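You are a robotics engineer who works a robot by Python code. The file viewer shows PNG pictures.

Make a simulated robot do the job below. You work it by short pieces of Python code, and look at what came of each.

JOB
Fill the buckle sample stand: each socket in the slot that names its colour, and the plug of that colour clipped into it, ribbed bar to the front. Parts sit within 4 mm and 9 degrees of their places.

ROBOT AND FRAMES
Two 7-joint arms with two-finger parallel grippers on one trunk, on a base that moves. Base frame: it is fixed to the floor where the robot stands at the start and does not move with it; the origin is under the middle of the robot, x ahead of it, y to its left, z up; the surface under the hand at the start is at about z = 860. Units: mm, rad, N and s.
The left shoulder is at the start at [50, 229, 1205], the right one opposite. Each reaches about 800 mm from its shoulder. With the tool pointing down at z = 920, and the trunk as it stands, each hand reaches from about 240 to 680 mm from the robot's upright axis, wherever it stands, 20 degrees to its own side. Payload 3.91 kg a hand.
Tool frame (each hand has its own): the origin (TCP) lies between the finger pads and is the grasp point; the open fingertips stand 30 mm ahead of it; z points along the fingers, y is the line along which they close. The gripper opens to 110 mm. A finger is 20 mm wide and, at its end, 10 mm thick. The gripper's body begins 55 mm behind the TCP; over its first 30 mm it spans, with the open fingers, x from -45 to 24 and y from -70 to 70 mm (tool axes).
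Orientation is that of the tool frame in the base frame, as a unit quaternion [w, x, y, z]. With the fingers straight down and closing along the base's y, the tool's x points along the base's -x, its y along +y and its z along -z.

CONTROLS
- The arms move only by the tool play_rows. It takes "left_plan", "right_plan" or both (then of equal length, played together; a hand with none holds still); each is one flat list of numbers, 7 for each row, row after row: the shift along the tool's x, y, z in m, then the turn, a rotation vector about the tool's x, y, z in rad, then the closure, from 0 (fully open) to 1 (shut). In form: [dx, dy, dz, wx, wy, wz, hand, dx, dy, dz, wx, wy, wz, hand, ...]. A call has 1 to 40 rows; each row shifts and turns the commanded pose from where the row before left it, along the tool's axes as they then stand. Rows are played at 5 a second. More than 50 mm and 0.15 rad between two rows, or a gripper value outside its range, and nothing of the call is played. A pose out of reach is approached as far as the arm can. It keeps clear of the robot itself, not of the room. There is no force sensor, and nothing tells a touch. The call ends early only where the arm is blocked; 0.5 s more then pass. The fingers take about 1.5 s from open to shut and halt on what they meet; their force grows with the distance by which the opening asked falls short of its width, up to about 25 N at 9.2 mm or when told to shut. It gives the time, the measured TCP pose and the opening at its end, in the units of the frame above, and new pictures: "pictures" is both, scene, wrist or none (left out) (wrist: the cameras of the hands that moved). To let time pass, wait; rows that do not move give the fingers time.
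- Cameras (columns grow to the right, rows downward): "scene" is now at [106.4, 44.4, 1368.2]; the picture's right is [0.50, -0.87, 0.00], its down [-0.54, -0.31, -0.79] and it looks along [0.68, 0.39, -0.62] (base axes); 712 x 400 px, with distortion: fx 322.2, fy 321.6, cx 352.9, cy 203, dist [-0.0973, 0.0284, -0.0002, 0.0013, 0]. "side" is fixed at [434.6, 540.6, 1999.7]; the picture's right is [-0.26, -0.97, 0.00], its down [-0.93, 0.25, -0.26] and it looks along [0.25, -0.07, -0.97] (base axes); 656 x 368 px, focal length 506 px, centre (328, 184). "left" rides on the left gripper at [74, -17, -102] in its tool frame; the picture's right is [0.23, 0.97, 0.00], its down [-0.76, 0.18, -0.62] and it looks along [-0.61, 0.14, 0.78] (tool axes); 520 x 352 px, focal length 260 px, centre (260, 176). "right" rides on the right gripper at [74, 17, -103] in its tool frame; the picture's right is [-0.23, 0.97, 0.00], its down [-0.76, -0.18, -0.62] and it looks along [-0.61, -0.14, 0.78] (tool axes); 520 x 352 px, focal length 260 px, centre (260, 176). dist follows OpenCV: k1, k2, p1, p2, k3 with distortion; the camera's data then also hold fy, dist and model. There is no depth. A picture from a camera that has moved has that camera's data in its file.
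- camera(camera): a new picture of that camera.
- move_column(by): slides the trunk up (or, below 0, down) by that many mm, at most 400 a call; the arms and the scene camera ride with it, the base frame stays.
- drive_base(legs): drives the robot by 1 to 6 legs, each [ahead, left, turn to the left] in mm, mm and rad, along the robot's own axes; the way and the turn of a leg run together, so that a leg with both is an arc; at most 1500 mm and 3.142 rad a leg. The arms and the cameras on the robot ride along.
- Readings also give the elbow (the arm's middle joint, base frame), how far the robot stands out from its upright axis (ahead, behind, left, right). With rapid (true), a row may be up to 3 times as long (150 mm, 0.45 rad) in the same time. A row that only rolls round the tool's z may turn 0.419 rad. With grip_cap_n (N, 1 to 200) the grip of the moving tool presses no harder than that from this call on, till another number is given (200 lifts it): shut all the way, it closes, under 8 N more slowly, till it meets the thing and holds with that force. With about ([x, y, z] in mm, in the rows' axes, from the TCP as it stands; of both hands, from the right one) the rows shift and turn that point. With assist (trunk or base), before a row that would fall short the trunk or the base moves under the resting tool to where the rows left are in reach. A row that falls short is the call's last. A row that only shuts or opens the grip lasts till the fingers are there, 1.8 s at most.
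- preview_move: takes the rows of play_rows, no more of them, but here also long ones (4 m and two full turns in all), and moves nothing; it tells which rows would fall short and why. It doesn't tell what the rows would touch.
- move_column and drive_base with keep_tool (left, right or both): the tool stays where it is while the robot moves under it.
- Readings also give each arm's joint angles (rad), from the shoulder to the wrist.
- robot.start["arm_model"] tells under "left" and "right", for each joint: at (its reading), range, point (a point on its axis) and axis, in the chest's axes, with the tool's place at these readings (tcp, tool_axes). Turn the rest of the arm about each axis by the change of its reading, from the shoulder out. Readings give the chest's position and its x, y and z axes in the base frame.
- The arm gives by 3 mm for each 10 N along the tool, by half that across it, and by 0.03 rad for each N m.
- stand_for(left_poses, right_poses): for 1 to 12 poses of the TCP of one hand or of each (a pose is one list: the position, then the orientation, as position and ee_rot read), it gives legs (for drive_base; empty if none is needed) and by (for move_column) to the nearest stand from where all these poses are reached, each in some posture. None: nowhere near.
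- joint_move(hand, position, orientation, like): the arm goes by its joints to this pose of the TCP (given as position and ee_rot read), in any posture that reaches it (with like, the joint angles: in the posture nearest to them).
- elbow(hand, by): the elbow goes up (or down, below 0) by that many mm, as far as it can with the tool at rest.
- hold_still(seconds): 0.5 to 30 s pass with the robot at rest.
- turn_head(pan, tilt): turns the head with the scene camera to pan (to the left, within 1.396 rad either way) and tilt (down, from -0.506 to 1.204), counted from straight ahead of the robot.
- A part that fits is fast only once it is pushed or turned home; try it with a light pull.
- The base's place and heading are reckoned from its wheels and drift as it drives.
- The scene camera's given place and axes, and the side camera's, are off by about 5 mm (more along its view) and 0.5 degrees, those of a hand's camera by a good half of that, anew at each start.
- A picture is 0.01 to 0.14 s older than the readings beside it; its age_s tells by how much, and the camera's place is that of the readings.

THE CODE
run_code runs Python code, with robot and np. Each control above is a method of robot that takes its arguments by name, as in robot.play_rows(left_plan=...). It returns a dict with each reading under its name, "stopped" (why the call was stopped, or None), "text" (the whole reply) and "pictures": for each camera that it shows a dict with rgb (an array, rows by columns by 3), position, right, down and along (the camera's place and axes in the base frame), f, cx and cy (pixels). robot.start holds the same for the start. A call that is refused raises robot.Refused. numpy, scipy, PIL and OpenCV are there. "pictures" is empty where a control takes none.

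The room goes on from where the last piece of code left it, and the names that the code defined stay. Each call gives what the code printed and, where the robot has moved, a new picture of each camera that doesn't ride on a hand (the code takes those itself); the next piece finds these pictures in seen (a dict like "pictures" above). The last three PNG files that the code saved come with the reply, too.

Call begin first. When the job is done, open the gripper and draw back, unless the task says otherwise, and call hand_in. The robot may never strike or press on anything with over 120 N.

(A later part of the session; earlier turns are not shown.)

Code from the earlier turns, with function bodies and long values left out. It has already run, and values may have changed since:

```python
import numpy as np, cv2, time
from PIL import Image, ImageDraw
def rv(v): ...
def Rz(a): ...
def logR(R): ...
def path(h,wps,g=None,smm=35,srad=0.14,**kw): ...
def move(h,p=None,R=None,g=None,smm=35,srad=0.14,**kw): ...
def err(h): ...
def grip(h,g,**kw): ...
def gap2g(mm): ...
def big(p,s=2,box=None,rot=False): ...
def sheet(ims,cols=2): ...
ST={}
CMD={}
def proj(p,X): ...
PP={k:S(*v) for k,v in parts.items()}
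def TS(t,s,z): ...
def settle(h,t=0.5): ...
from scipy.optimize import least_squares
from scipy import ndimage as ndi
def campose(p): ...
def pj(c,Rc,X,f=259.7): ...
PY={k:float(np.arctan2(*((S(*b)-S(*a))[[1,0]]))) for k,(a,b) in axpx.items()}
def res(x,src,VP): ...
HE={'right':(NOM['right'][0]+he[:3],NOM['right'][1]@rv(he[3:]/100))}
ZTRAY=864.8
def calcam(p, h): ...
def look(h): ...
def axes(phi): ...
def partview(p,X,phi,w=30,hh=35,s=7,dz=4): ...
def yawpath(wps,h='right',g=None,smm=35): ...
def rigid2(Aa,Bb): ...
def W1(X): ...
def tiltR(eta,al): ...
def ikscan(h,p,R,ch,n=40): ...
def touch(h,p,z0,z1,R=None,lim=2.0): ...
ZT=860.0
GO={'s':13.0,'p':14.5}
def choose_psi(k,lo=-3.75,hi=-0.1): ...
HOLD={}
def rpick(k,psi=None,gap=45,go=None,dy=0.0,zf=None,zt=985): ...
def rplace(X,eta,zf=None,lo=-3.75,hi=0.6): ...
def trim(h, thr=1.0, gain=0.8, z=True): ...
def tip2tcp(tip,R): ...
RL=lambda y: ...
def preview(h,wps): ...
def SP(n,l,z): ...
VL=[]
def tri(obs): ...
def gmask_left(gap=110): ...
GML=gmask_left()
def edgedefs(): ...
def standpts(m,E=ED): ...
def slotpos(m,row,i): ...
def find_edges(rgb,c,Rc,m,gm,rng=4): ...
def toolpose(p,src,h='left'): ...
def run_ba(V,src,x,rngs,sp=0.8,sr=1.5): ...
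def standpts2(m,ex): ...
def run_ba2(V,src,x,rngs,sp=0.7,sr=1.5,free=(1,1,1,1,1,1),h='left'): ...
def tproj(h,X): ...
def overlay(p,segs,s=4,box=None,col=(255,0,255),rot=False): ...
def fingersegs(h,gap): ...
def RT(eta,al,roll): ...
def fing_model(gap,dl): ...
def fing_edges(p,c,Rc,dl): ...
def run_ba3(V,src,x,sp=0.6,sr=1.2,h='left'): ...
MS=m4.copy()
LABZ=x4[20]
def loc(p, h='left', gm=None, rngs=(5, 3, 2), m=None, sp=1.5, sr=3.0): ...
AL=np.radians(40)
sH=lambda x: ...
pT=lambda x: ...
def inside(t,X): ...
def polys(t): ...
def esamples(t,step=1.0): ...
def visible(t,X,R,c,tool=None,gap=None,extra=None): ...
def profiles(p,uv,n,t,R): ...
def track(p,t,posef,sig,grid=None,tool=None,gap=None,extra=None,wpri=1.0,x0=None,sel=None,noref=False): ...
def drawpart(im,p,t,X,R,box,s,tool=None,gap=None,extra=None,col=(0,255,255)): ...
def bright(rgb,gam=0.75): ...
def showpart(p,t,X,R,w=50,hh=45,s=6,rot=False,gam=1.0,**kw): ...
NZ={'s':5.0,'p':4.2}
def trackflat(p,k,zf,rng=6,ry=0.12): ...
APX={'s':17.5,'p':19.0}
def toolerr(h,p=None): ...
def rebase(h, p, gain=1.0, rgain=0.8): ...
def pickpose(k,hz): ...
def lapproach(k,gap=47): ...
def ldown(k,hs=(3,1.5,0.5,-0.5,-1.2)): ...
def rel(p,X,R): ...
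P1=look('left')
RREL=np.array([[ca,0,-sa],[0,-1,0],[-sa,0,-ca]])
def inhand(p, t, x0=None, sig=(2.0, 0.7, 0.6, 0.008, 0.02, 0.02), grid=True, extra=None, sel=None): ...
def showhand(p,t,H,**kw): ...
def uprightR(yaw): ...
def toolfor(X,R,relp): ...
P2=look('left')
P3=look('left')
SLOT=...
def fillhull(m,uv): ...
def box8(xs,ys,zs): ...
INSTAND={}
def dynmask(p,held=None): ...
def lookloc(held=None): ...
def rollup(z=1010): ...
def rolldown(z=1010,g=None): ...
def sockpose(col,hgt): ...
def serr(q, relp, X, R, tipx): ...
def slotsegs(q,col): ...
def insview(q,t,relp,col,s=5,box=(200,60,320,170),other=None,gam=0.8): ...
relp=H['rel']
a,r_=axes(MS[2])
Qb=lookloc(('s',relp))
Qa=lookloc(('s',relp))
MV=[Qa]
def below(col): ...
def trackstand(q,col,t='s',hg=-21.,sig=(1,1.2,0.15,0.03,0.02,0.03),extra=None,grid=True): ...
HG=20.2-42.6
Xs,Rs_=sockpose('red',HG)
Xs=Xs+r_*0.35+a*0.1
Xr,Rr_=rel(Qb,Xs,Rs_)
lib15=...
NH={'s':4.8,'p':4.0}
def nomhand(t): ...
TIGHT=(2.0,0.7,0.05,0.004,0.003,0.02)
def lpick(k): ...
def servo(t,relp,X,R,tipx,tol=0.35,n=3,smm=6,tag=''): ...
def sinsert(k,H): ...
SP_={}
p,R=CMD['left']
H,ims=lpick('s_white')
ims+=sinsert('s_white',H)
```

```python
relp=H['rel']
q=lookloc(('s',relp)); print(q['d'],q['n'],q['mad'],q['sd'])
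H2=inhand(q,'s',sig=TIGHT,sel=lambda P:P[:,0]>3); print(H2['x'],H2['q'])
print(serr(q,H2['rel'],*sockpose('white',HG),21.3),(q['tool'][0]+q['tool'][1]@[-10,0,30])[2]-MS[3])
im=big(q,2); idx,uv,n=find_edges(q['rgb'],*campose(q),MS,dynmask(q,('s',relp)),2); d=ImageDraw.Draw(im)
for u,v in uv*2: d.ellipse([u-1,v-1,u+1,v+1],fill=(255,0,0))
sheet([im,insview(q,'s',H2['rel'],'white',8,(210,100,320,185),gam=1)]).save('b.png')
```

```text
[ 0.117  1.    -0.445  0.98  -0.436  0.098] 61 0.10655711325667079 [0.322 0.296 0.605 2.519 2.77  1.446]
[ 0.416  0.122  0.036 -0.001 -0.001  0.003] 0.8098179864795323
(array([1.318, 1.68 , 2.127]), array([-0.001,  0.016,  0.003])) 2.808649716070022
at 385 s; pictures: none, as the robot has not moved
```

View /workdir/runs/start0/b.png

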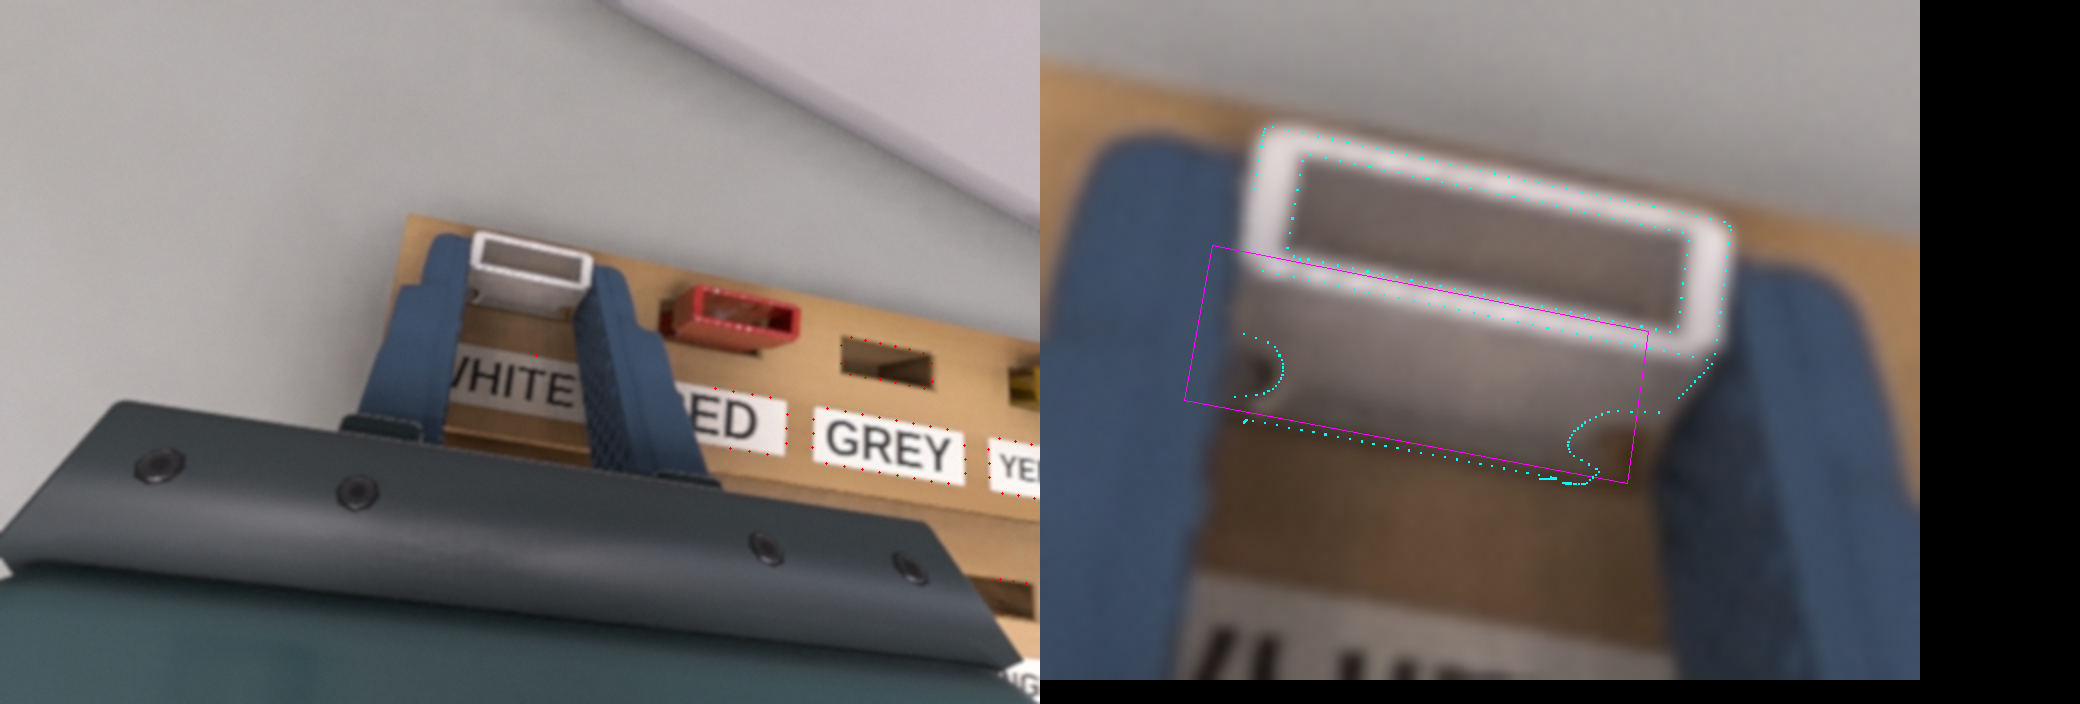

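```python
grip('left',gap2g(45))
p,R=CMD['left']; path('left',[(p+[0,0,12],R,5),(p+[0,0,30],R,10)])
INSTAND['s_white']=sockpose('white',HG)
lib16=r'''
def edgedefs2():
    E=[tuple(e) for e in edgedefs()]
    for u in np.linspace(-0.97,0.97,60): E.append((0,2,2,u,1,0,1))
    for sg in(-1,1):
        for row in(0,1):
            for f in np.linspace(-0.85,0.85,10): E.append((row,2,2,sg,f,sg,0))
    return np.array(E,float)
ED=edgedefs2()
OUT=[162.,17.5]
def standpts(m,E=None):
    E=ED; x,y,yaw,zb,zf,pit,row,sw,sh,lw,lh,lo=m
    a,r_=axes(yaw); ty=E[:,2]
    u=(E[:,1]-2)*pit+E[:,3]*np.select([ty==0,ty==1],[sw/2,lw/2],OUT[0])
    v=-E[:,0]*row+np.select([ty==0,ty==1],[E[:,4]*sh/2,E[:,4]*lh/2-lo],OUT[1]-30+30*E[:,4])
    X=np.array([x,y,0])+u[:,None]*r_+v[:,None]*a; X[:,2]=np.where(E[:,0]==0,zb,zf)+(ty==1)*(0.2+LABZ)
    return X,E[:,5:6]*r_+E[:,6:7]*a
def standpts2(m,ex): return standpts(m)[0]
def find_edges(rgb,c,Rc,m,gm,rng=4):
    X,N=standpts(m); uv=pj(c,Rc,X); T=np.cross(N,[0,0,1.]); ty=ED[:,2]
    t=pj(c,Rc,X+T)-uv; t/=np.linalg.norm(t,axis=1)[:,None]; n=np.c_[t[:,1],-t[:,0]]
    n*=np.sign(((pj(c,Rc,X+N)-uv)*n).sum(1))[:,None]
    s=np.arange(-rng-2,rng+2.01,0.25); im=(rgb.astype(np.float32)/255)**2.2; prof=0
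    for dt in(-1.5,-0.5,0.5,1.5):
        Q=np.clip(uv[:,None]+s[None,:,None]*n[:,None]+dt*t[:,None]-0.5,-10,600).astype(np.float32)
        prof=prof+cv2.remap(im,Q[...,0],Q[...,1],cv2.INTER_CUBIC)/4
    Q=(uv[:,None]+s[None,:,None]*n[:,None]); ins=((Q[...,0]>1)&(Q[...,0]<519)&(Q[...,1]>1)&(Q[...,1]<351)).all(1)&(((X-c)@Rc)[:,2]>50)
    Qi=np.clip(Q,0,[519,351]).astype(int); ins&=~(gm[Qi[...,1],Qi[...,0]]>0).any(1)
    ins&=~((ty==2)&(((c-X)*N).sum(1)>-3))      # outline only where it is a silhouette
    sig=np.select([ty[:,None]==0,ty[:,None]==1],[prof[...,0],-prof[...,2]],prof[...,2]-prof[...,0])
    g=ndi.gaussian_filter1d(sig,2.5,axis=1,order=1)*4
    g0=g.copy(); g[:,:8]=0;g[:,-8:]=0; j=g.argmax(1); ar=np.arange(len(j)); gmx=g[ar,j]
    j1=np.clip(j,1,len(s)-2); den=g0[ar,j1-1]-2*g0[ar,j1]+g0[ar,j1+1]
    off=s[j1]+0.25*0.5*(g0[ar,j1-1]-g0[ar,j1+1])/np.where(np.abs(den)<1e-9,-1,den)
    gm_=lambda v:255*np.clip(v,1e-5,None)**(1/2.2)
    lo_,li_=prof[ar,np.clip(j+8,0,len(s)-1)],prof[ar,np.clip(j-8,0,len(s)-1)]; out,inn=gm_(lo_),gm_(li_)
    wood=lambda c_:(c_[:,0]>1.25*c_[:,2])&(c_[:,0]<2.6*c_[:,2]+10)&(c_[:,1]>0.6*c_[:,0])&(c_[:,1]<0.9*c_[:,0])
    ok=ins&(gmx>0.07*np.maximum(lo_[:,0],li_[:,0]))&(j>8)&(j<len(s)-9)
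    ok&=np.select([ty==0,ty==1],[wood(out)&(inn[:,0]>1.15*inn[:,2]),wood(out)&(inn[:,2]>0.72*inn[:,0])],wood(inn)&(out[:,2]>0.8*out[:,0]))
    idx=np.nonzero(ok)[0]
    return idx,uv[idx]+off[idx,None]*n[idx],n[idx]
'''
open('lib16.py','w').write(lib16); exec(lib16)
# refit stand model (mounting fixed) on the calibration views and the newer ones
VV=[calcam(p,'left') for p in VL]
for p in VV: p['gm']=GML
for p in MV:
    p=dict(p); p2=calcam(p['raw'],'left'); p2['gm']=dynmask(p); VV.append(p2)
sc=np.array([1,1,0.003]+[1]*9); x=np.zeros(15+6*len(VV)); OUT0=list(OUT); L0=LABZ; M0=MS.copy()
def setm(x):
    global LABZ
    OUT[:]=[OUT0[0]+x[12],OUT0[1]+x[13]]; LABZ=L0+x[14]; return M0+x[:12]*sc
def cams(x):
    o=[]
    for p,d in zip(VV,x[15:].reshape(-1,6)):
        R=rv(d[3:]/1000)@p['tool'][1]; o.append((p['tool'][0]+d[:3]+R@HE['left'][0],R@HE['left'][1]))
    return o
for rg in(4,3,2,2):
    m=setm(x); EO=[find_edges(p['rgb'],*cc,m,p['gm'],rg) for p,cc in zip(VV,cams(x))]
    def fe(x):
        X=standpts(setm(x))[0]; return np.concatenate([((pj(*cc,X[idx])-uv)*n).sum(1) for cc,(idx,uv,n) in zip(cams(x),EO)])
    r0=fe(x); w=1/np.sqrt(1+(r0/(0.35 if rg<3 else 1.5))**2)/0.6
    s=least_squares(lambda x:np.r_[fe(x)*w,(x[15:].reshape(-1,6)/[.6,.6,.6,1.2,1.2,1.2]).ravel()],x,max_nfev=10); x=s.x
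r0=fe(x); m=setm(x); ty=np.concatenate([ED[e[0],2] for e in EO])
print(m,OUT,LABZ,[(int((ty==i).sum()),round(float(np.median(np.abs(r0[ty==i]))),3)) for i in range(3)]); print(x[15:].reshape(-1,6))
MS=m.copy()
```

```text
[745.933 792.021   0.482 921.181 899.03   63.965  71.956  35.221  13.123  54.049  17.043  27.679] [np.float64(164.07391120353861), np.float64(18.420628412687325)] 0.5314699528096949 [(1473, 0.092), (1891, 0.045), (1068, 0.091)]
[[-0.87  -0.035 -0.291 -0.282  0.35   0.355]
 [-0.195  1.132 -0.092  0.324  0.077  0.722]
 [-0.203  0.025 -0.286  0.566  0.051 -0.222]
 [-0.549 -0.023  0.531  0.05   0.104 -0.219]
 [ 0.413  0.253  0.321 -0.177 -0.714  0.445]
 [ 0.626 -0.672 -0.285 -0.748 -0.54   0.343]
 [-0.111  0.861  1.102  0.987 -0.101 -1.055]
 [-0.088 -0.444 -0.3   -0.586  0.299 -0.167]
 [ 0.401 -1.209  0.53  -2.022 -0.655  0.792]
 [ 0.143 -0.6    0.376 -0.501 -0.099  0.849]
 [-0.193 -0.038  0.125 -0.114 -0.039  0.401]
 [ 0.161 -0.12  -0.036 -0.55   0.32  -1.122]
 [ 0.448  0.682 -0.098  0.135 -0.1    0.371]
 [ 0.168 -0.375 -0.741  0.063 -0.088 -0.139]
 [-0.265 -0.614 -0.607  0.489  0.35  -1.16 ]
 [ 0.334  0.103 -0.018 -0.422 -0.078 -0.042]
 [-0.217  1.074 -0.233  1.161  0.488  0.067]]
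at 387 s; pictures: scene, side
```

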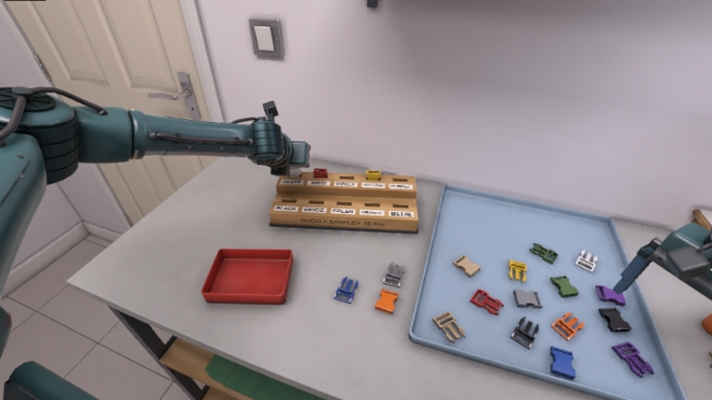

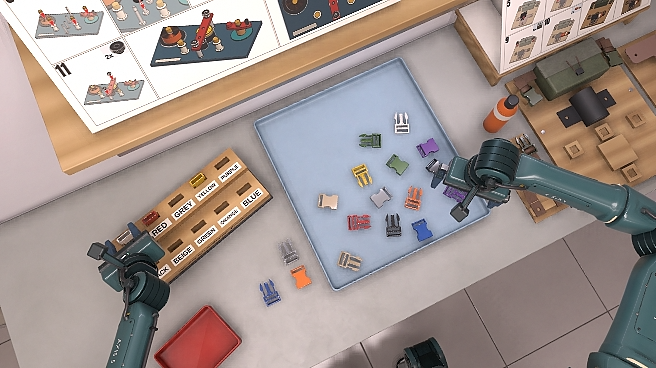

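```python
lib17=r'''
def lookloc(held=None):
    p=look('left'); q=loc(p,gm=dynmask(p,held),sp=1.2,sr=1.5)
    if q is None or q['n']<30: raise RuntimeError('stand not located')
    return q
def SB():
    a,r_=axes(MS[2]); return np.array([r_,a,[0,0,1]]).T
def survey(col,hz=45,als=(66,28)):
    O=slotpos(MS,*SLOT[col]); V=[]
    for al in als:
        R=RT(MS[2],np.radians(al),np.pi); move('left',tip2tcp(O+[0,0,hz+6*(al>55)]-SB()[:,1]*(25 if al<40 else 0),R),R); settle('left'); q=lookloc(); rebase('left',q); V.append(q)
    return V
def mouth(V,col):
    O=slotpos(MS,*SLOT[col]); ob=[];ims=[];xs=[]
    for q in V:
        x,qq,pose=trackstand(q,col,hg=HG); xs.append(x)
        ob.append((q,*proj(q,pose[0]+pose[1][:,0]*21.3))); ims.append(showpart(q,'s',*pose,42,32,6,gam=0.7,tool=q['tool'],gap=q['gap'],extra=below(col)))
    return (tri(ob)-O)@SB(),np.array(xs),ims
'''
open('lib17.py','w').write(lib17); exec(lib17)
q=lookloc(); rebase('left',q); print(q['d'],q['n'],q['mad'],q['sd'])
grip('left',gap2g(100))
ims=[]
for col in('white','red','yellow'):
    V=survey(col,als=(66,32) if col!='red' else (32,66)); M,xs,im=mouth(V,col); ims+=im; print(col,M,xs[:,[0,1,3,4,5]],[v['n'] for v in V])
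sheet(ims,2).save('a.png')
```

```text
[-0.181  0.246 -0.254  0.221 -0.17   0.148] 119 0.07368365132069568 [0.167 0.178 0.336 1.239 1.462 0.615]
white [ 0.713  2.358 19.588] [[ 0.595  1.929 -0.004 -0.016 -0.009]
 [ 0.662  2.226  0.111 -0.011  0.   ]] [67, 223]
red [ 0.968  2.494 15.536] [[ 0.342  1.639  0.015 -0.011 -0.002]
 [ 0.494 -0.258  0.024  0.001 -0.   ]] [235, 104]
yellow [-0.607  0.948 19.231] [[-0.689  0.35   0.029 -0.005  0.004]
 [-0.749  0.758  0.093 -0.01   0.003]] [74, 197]
at 399 s; pictures: scene, side, a.png
```

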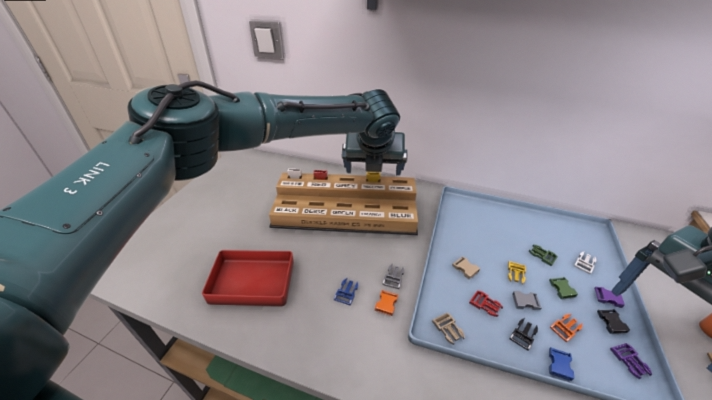

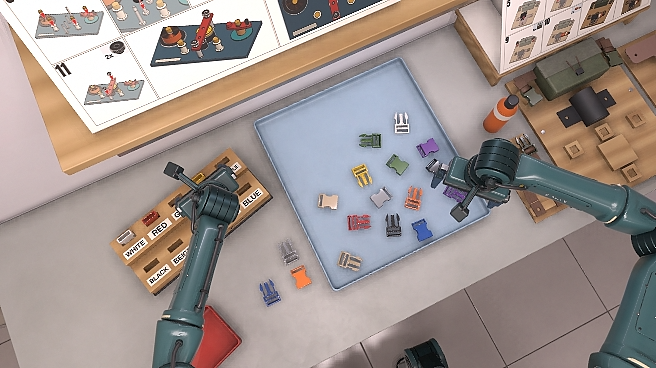

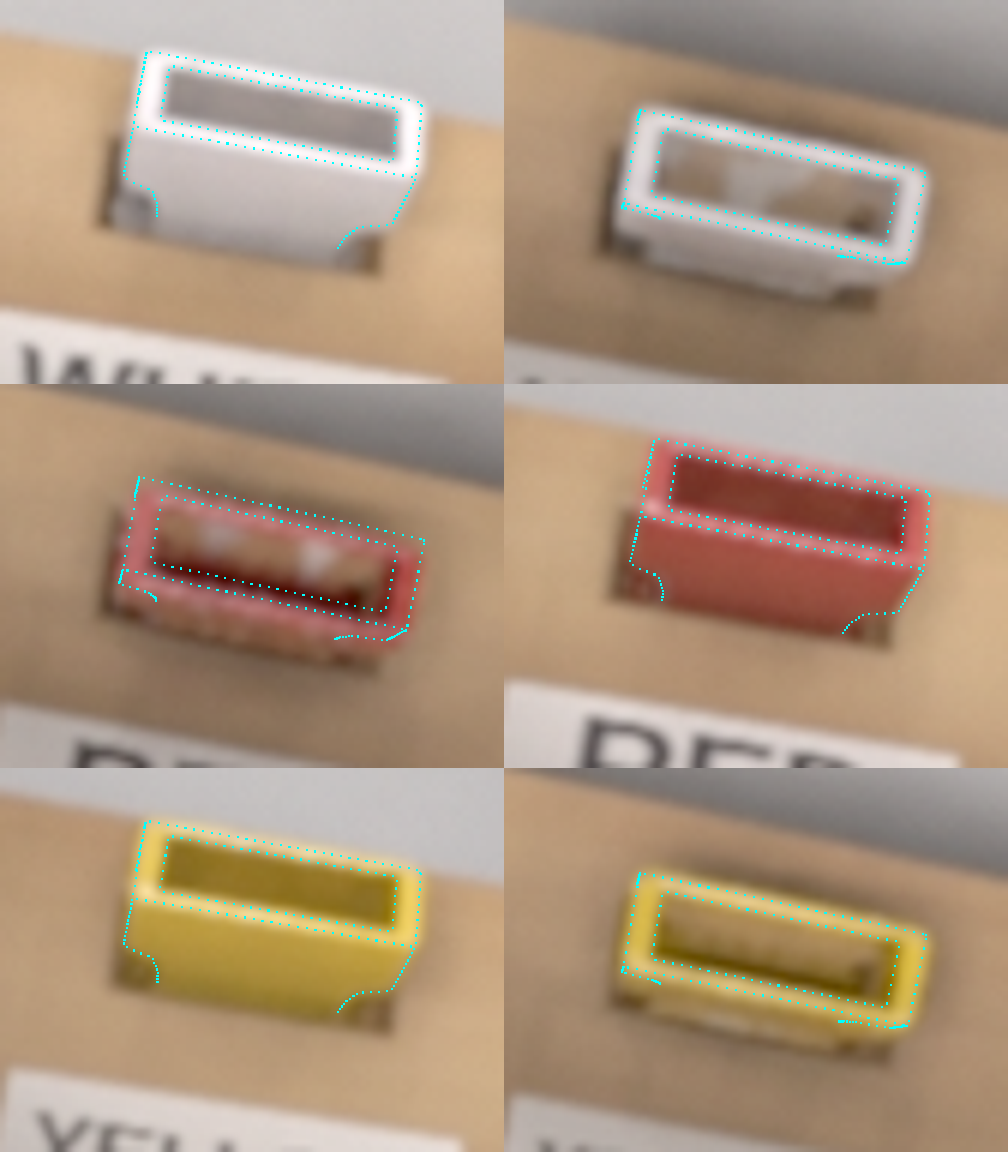

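```python
HG=19.5-42.6
for c_ in('white','red','yellow'): INSTAND['s_'+c_]=sockpose(c_,HG)
# shift the remaining laid-out parts by the offset seen on the white socket
for k in('s_orange','p_blue','p_grey'): PP[k]=PP[k]+[-1,2.5,0]
p,R=CMD['left']; move('left',p+[0,0,25],RT(MS[2],np.pi/2-AL,np.pi))
rolldown(g=gap2g(62))
H,ims=lpick('s_orange'); rollup()
sheet(ims,3).save('a.png')
ims+=sinsert('s_orange',H)
sheet(ims,3).save('a.png')
```

```text
s_orange seen [ 1.65  -0.271  0.2  ] -0.004 q 0.61
s_orange down [3.6, 0.6, -0.2] gap 32.5 before [-0.651  0.463  0.001 -0.002 -0.001  0.006] 0.57 after [ 0.044 -0.217  0.04   0.     0.002  0.008] 0.6
  at 35 [ 0.223 -0.773 -0.625] [-0.004  0.001  0.001] tries 1 n 273
  hand [-0.667 -0.629  0.041  0.     0.001 -0.012] 0.59
  at 8 [-0.445  1.435  0.429] [-0.002  0.002  0.001] tries 1 n 254
  at -3 [-0.296 -0.206 -0.118] [-0.001  0.001  0.001] tries 2 n 237
  bottom at -23.1 [1.301 0.361 1.475]
  stands [ 0.323 -0.03   0.108  0.038 -0.009 -0.003] 0.67
at 430 s; pictures: scene, side, a.png
```

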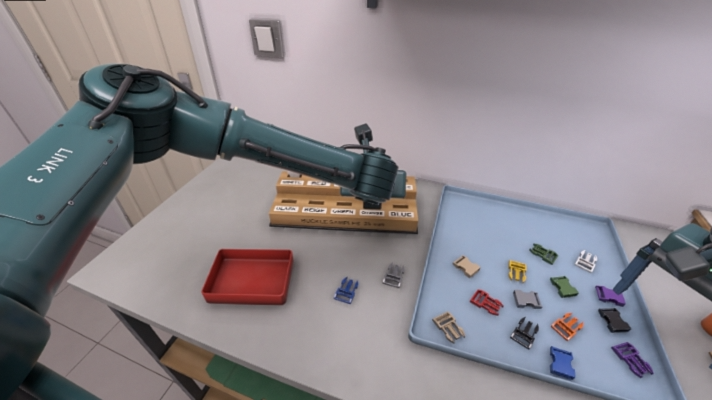

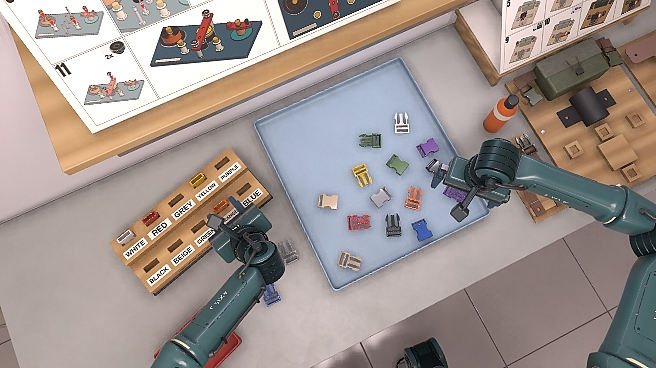

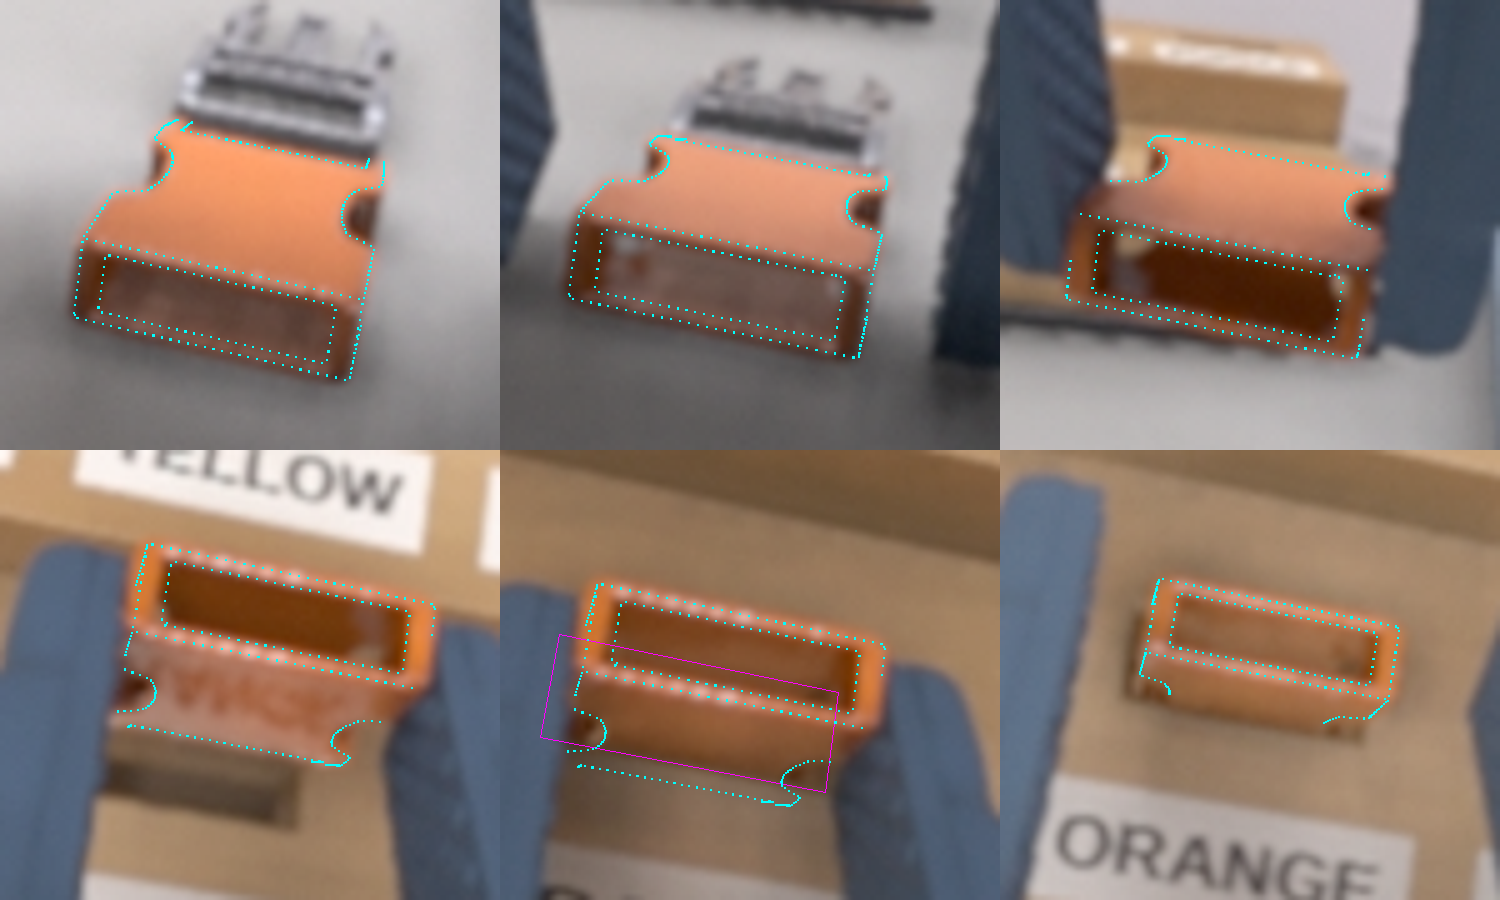

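```python
lib18=r'''
TIGHT=(2.0,0.12,0.05,0.004,0.003,0.012)
STG=TS(630,456,0)
def lpark():
    p,R=CMD['left']; Ru=RT(MS[2],np.pi/2-AL,np.pi)
    path('left',[([p[0],p[1],max(p[2],1010)],R),(TS(745,750,1020),Ru)],g=gap2g(62))
def rpark(): yawpath([([*CMD['right'][0][:2],985],None),([590,190,1020],-0.9)],g=0.0)
def rpick(k,psi=None,gap=45,dy=0.0,zf=None):
    zf=ZTRAY if zf is None else zf
    if psi is None: psi=choose_psi(k)
    go=GO[k[0]]; X=PP[k]; a,_=axes(PY[k]); G=X+a*go
    yawpath([([G[0],G[1],965],psi),([G[0],G[1],932],psi)],g=0.0)
    if ST['right_finger_gap']<105: grip('right',0.0)
    P=look('right'); rebase('right',P); X,y,q=trackflat(P,k,zf,8,0.14)
    im=showpart(P,k[0],X,Rz(y),62,56,4,rot=True)
    if q<0.45: im.save('a.png'); raise RuntimeError('part not found %s'%q)
    psi+=y-PY[k]; d0=X-PP[k]; PP[k],PY[k]=X,y
    a,r_=axes(PY[k]); G=PP[k]+a*go+r_*dy
    grip('right',gap2g(gap))
    yawpath([([G[0],G[1],zf+46],psi,15)]); rebase('right',look('right'),0.6,0.3)
    yawpath([([G[0],G[1],zf+31.7],psi,6)]); e2=err('right')[0]
    if e2[2]>3: yawpath([([G[0],G[1],zf+60],psi,15)]); raise RuntimeError('landed on something %s'%e2)
    grip('right',1.0); gp=ST['right_finger_gap']
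    yawpath([([G[0],G[1],zf+50],psi,10),([G[0],G[1],955],psi)])
    HOLD.update(k=k,flip=round((psi-PY[k])/np.pi)%2,go=go)
    print(k,'shift',d0[:2],'q',round(q,2),'psi',round(psi,2),'err',e2,'gap',gp)
    if not 31<gp<33.5: raise RuntimeError('odd grip')
    return im
def rplace(X,eta,lo=-3.75,hi=0.6):
    zf=ZT; k=HOLD['k']; phi=eta+np.pi
    psi=[y for y in phi+HOLD['flip']*np.pi+2*np.pi*np.arange(-3,3) if lo<=y<=hi][0]
    G=np.array(X,float)+axes(phi)[0]*HOLD['go']
    yawpath([([G[0],G[1],955],psi),([G[0],G[1],zf+48],psi)]); rebase('right',look('right'),0.9,0.6)
    yawpath([([G[0],G[1],zf+31.9],psi,5)]); e=err('right')[0]
    grip('right',gap2g(45))
    yawpath([([G[0],G[1],zf+50],psi,8),([G[0],G[1],930],psi)])
    PP[k]=np.array([X[0],X[1],zf+NZ[k[0]]]); PY[k]=phi
    P=look('right'); X,y,q=trackflat(P,k,zf,4); print('placed',k,e,X-PP[k],round(y-phi,3),round(q,2))
    return showpart(P,k[0],X,Rz(y),62,56,4,rot=True)
def stage(k,X=None,**kw):
    ims=[rpick(k,**kw)]; ims.append(rplace(STG if X is None else X,0.2)); rpark(); return ims
def dosocket(k):
    lpark(); ims=stage(k); sheet(ims,4).save('a.png')
    rolldown(g=gap2g(62)); H,im=lpick(k); ims+=im; rollup(); sheet(ims,4).save('a.png')
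    globals()['H']=H
    ims+=sinsert(k,H); sheet([i.resize((450,405)) for i in ims],4).save('a.png')
'''
open('lib18.py','w').write(lib18); exec(lib18)
dosocket('s_grey')
```

```text
s_grey shift [-1.057  1.016] q 0.68 psi -1.15 err [ 1.008 -0.215 -1.4  ] gap 32.3
placed s_grey [ 0.701  0.013 -1.   ] [1.305 0.733 0.   ] 0.001 0.58
s_grey seen [2.636 1.409 0.   ] 0.001 q 0.46
s_grey down [2.9, 2.2, 0.1] gap 32.2 before [-1.346 -0.117 -0.011 -0.001  0.002  0.012] 0.41 after [ 0.065 -0.092  0.039 -0.001  0.002  0.001] 0.52
  at 35 [ 0.119 -0.23   1.406] [ 0.002 -0.003  0.002] tries 1 n 147
  hand [-2.211  0.098 -0.01   0.     0.004  0.007] 0.5
  at 8 [ 0.018  0.133 -0.667] [-0.001  0.001  0.003] tries 1 n 145
  at -3 [-0.273 -0.017  0.198] [-0.003  0.     0.003] tries 1 n 146
  bottom at -24.0 [0.229 0.336 0.646]
  stands [ 0.853 -0.143  0.097  0.024 -0.009 -0.004] 0.62
at 478 s; pictures: scene, side, a.png
```

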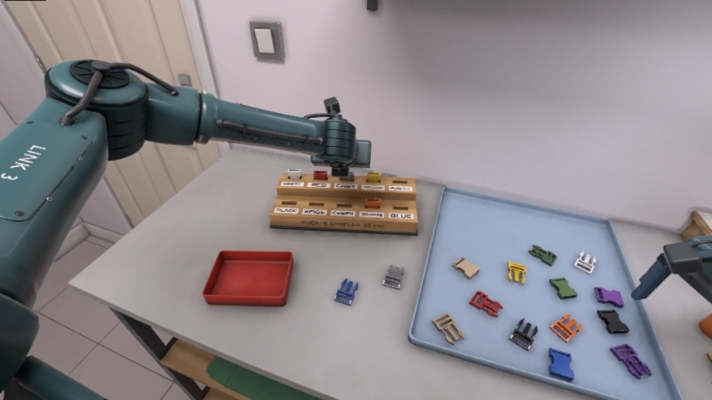

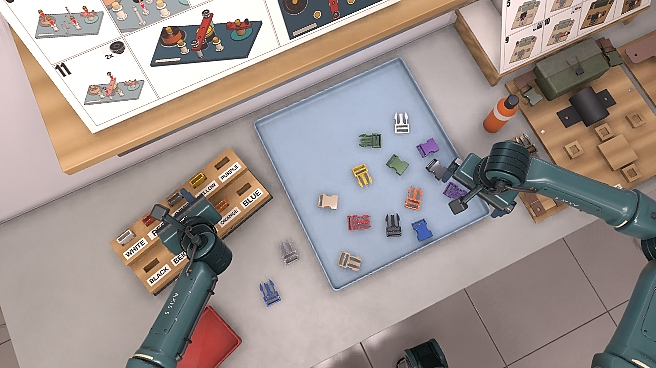

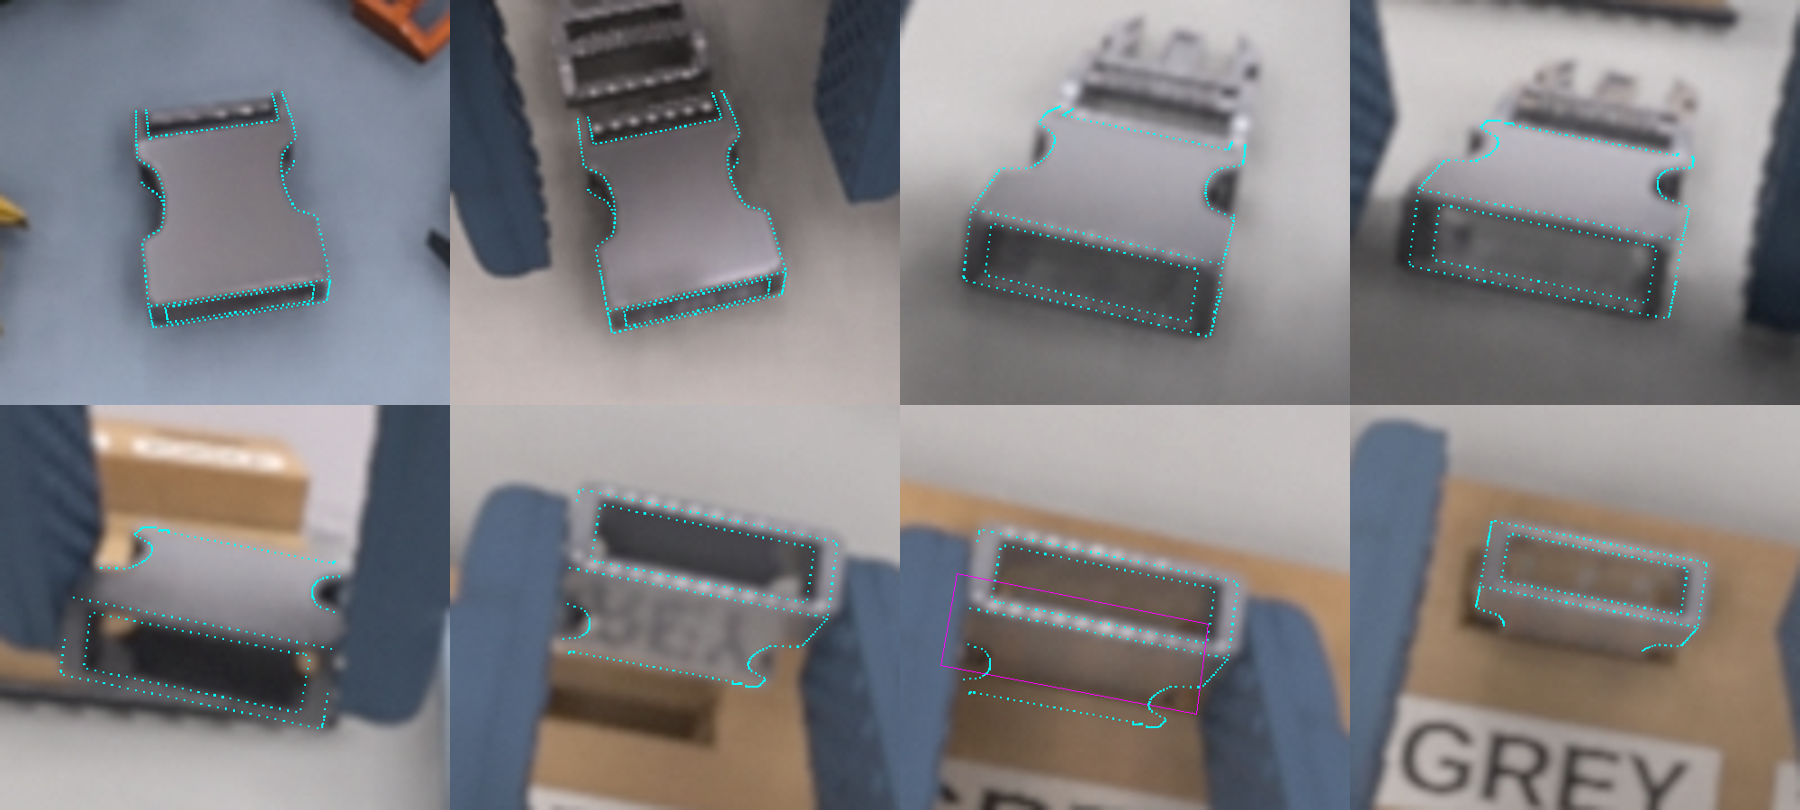

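```python
STG=TS(625,456,0)
dosocket('s_purple')
```

```text
s_purple shift [0.291 1.044] q 0.67 psi -1.35 err [-0.224  0.773  0.8  ] gap 32.2
placed s_purple [ 1.608 -1.228  0.5  ] [-1.753 -0.425  0.   ] 0.001 0.53
s_purple seen [-1.488 -0.79   0.   ] 0.008 q 0.59
s_purple down [2.7, 0.8, 0.6] gap 32.1 before [-0.185 -0.223  0.061 -0.001 -0.     0.003] 0.49 after [-1.476 -0.031  0.022 -0.002  0.003 -0.009] 0.57
  at 35 [-0.887  0.244 -0.384] [-0.001  0.004  0.004] tries 1 n 90
  hand [-2.     0.034  0.032 -0.    -0.001 -0.001] 0.54
  at 8 [-1.429  0.189  0.281] [ 0.002 -0.003  0.007] tries 1 n 72
  at -3 [-0.467  0.152 -0.562] [-0.004  0.005  0.007] tries 1 n 71
  bottom at -24.2 [-0.193  0.324  0.406]
  stands [-0.167  0.321  0.017 -0.029  0.     0.001] 0.6
at 528 s; pictures: scene, side, a.png
```

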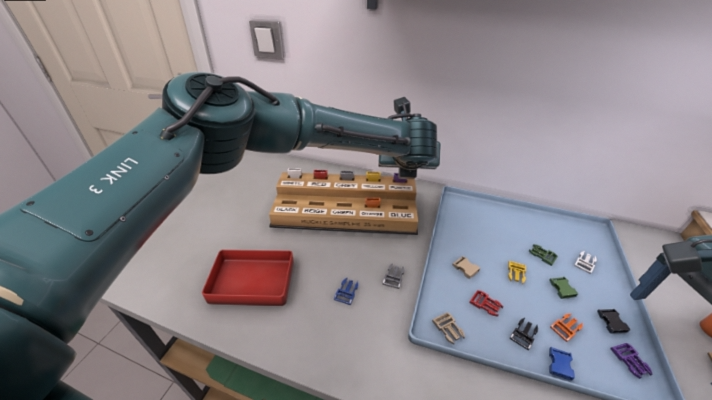

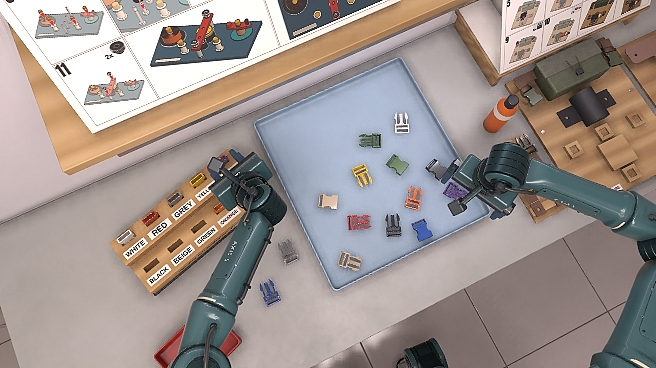

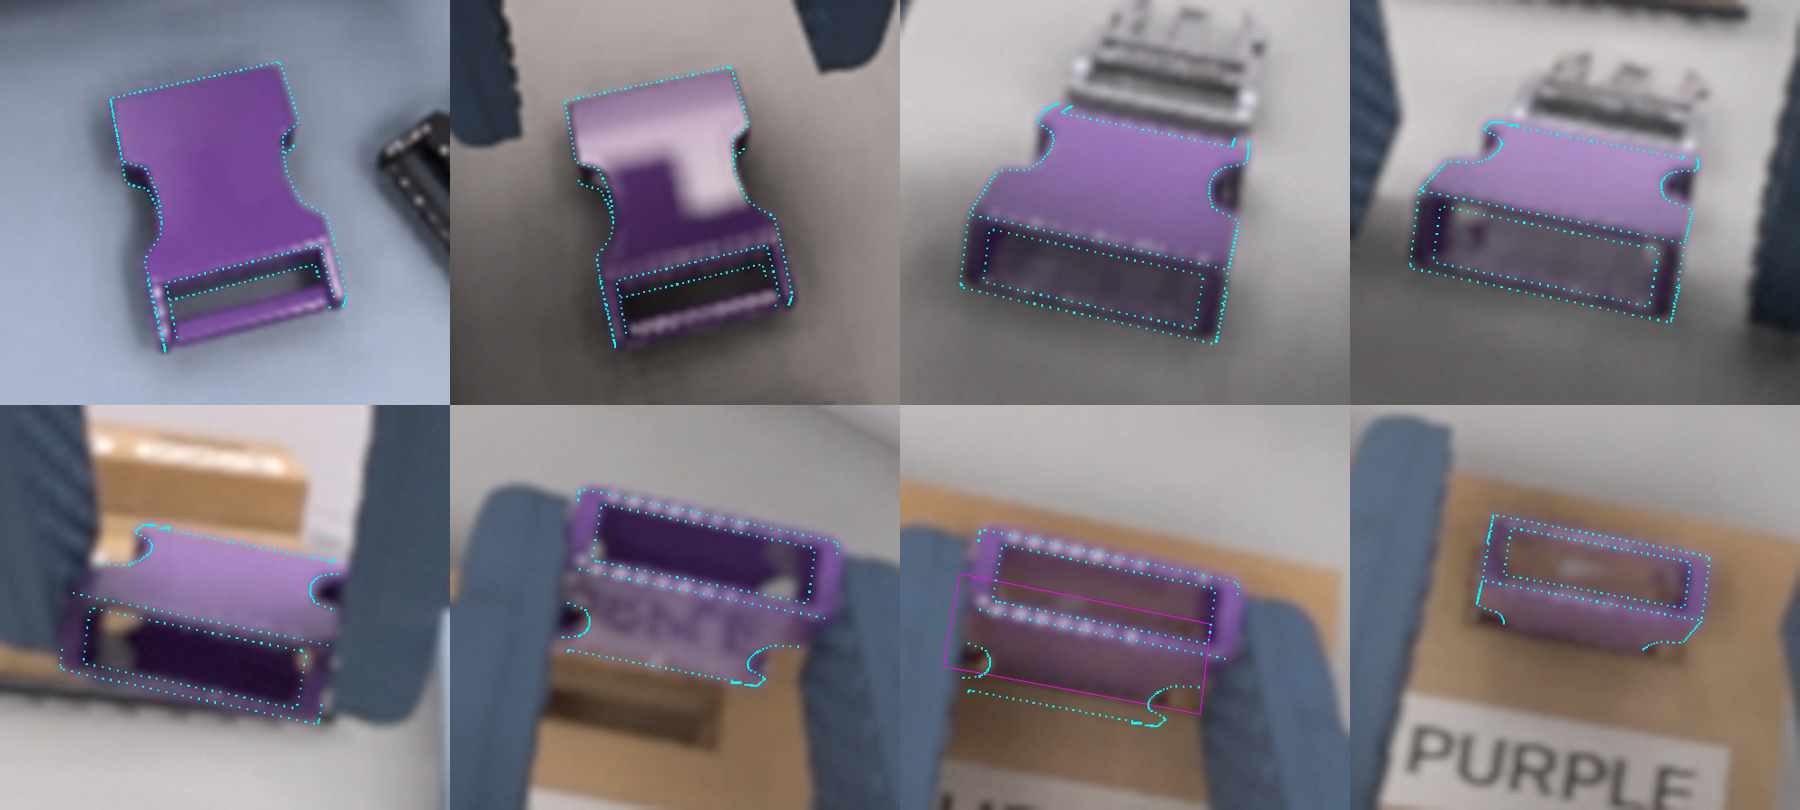

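```python
dosocket('s_green')
```

```text
s_green shift [0.904 1.721] q 0.62 psi -2.47 err [ 1.332 -0.5    0.4  ] gap 32.2
placed s_green [2.008 0.472 1.4  ] [-1.315  0.419  0.   ] -0.011 0.52
s_green seen [0.616 0.485 0.   ] -0.004 q 0.48
s_green down [4.6, 2.1, 1.1] gap 32.4 before [ 2.727  0.153  0.046 -0.003 -0.001  0.006] 0.51 after [ 1.878 -0.085  0.038 -0.002  0.004 -0.006] 0.52
  at 35 [ 0.841  0.847 -1.959] [ 0.001 -0.002  0.   ] tries 1 n 289
  hand [ 0.934  0.012  0.041 -0.002 -0.001  0.003] 0.51
  at 8 [ 0.127 -0.496  0.077] [ 0.006 -0.002 -0.   ] tries 1 n 266
  at -3 [-0.086  0.289 -0.271] [-0.002 -0.002  0.   ] tries 2 n 253
  bottom at -22.0 [-0.503  1.13   2.606]
  stands [-0.218  0.639  0.094  0.04  -0.008 -0.002] 0.6
at 579 s; pictures: scene, side, a.png
```

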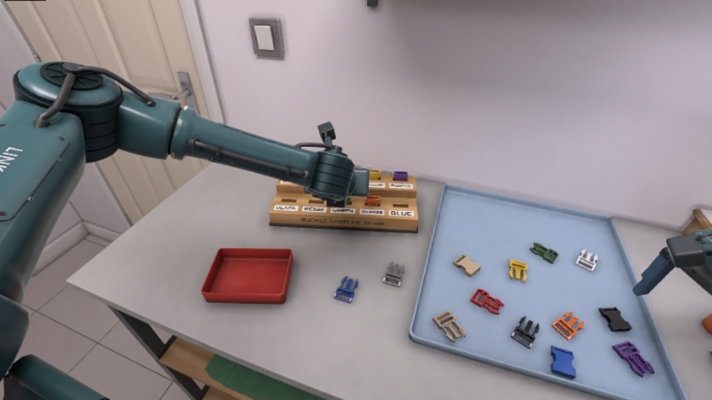

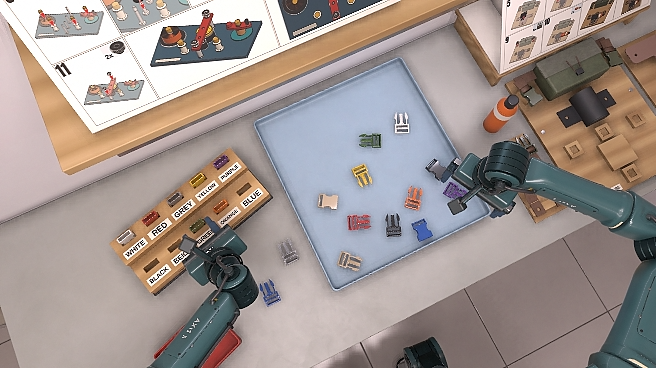

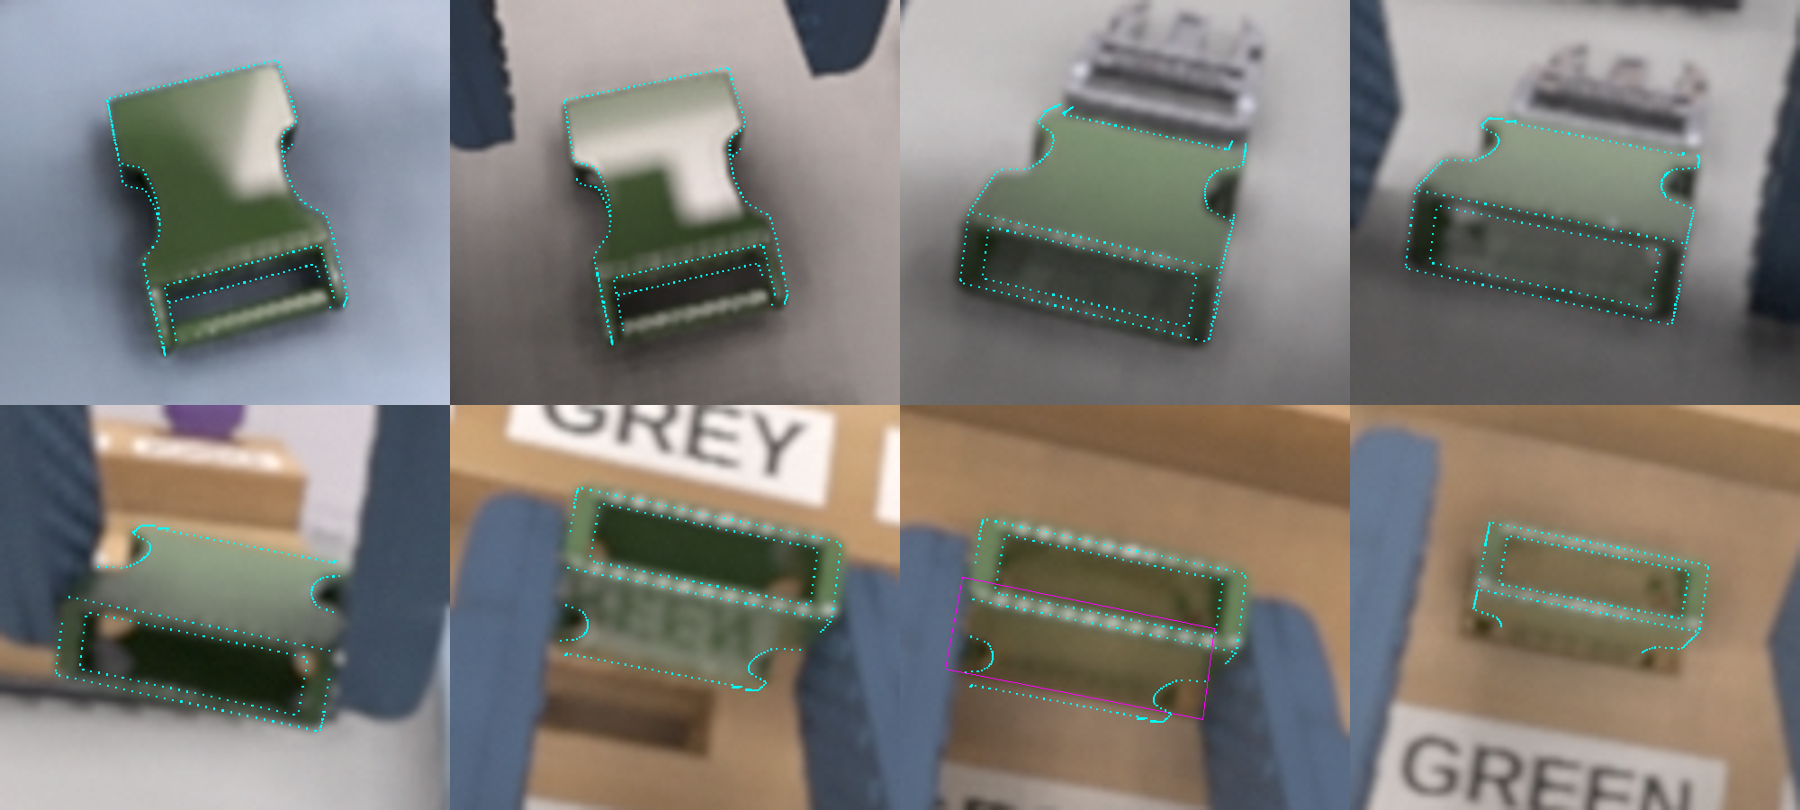

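```python
assert 's_green' in INSTAND
dosocket('s_black')
```

```text
s_black shift [1.055 2.119] q 0.63 psi -2.57 err [1.503 0.213 0.   ] gap 32.3
placed s_black [ 1.108 -1.928  0.9  ] [ 0.981 -1.682  0.   ] 0.003 0.45
s_black seen [-2.056 -2.048  0.   ] 0.008 q 0.59
s_black down [3.8, 1.6, -0.3] gap 32.2 before [-2.653  0.123  0.063 -0.002  0.002  0.009] 0.51 after [-0.629  0.057  0.01  -0.001  0.002  0.   ] 0.27
  at 35 [-0.627  0.012 -0.192] [-0.003 -0.005  0.003] tries 1 n 206
  hand [ 0.411  0.067 -0.005 -0.001 -0.002 -0.002] 0.35
  at 8 [ 0.635  0.06  -0.081] [ 0.001 -0.002  0.004] tries 1 n 174
  at -3 [-0.183 -0.094  0.671] [ 0.    -0.001  0.003] tries 1 n 166
  caught at -18.8 [-0.655  0.133  2.183]
  caught at -18.7 [-0.623  0.074  2.276]
  caught at -18.6 [-0.717  0.69   2.383]
  caught at -18.6 [-0.546  0.048  2.383]
  caught at -18.7 [-0.179  1.054  2.322]
  caught at -18.7 [-0.594  0.088  2.326]
  caught at -18.7 [-0.107  1.014  2.342]
Traceback (most recent call last):
  File "code64", line 3, in <module>
    dosocket('s_black')
    ~~~~~~~~^^^^^^^^^^^
RuntimeError: socket does not go in
at 633 s; pictures: scene, side, a.png
```

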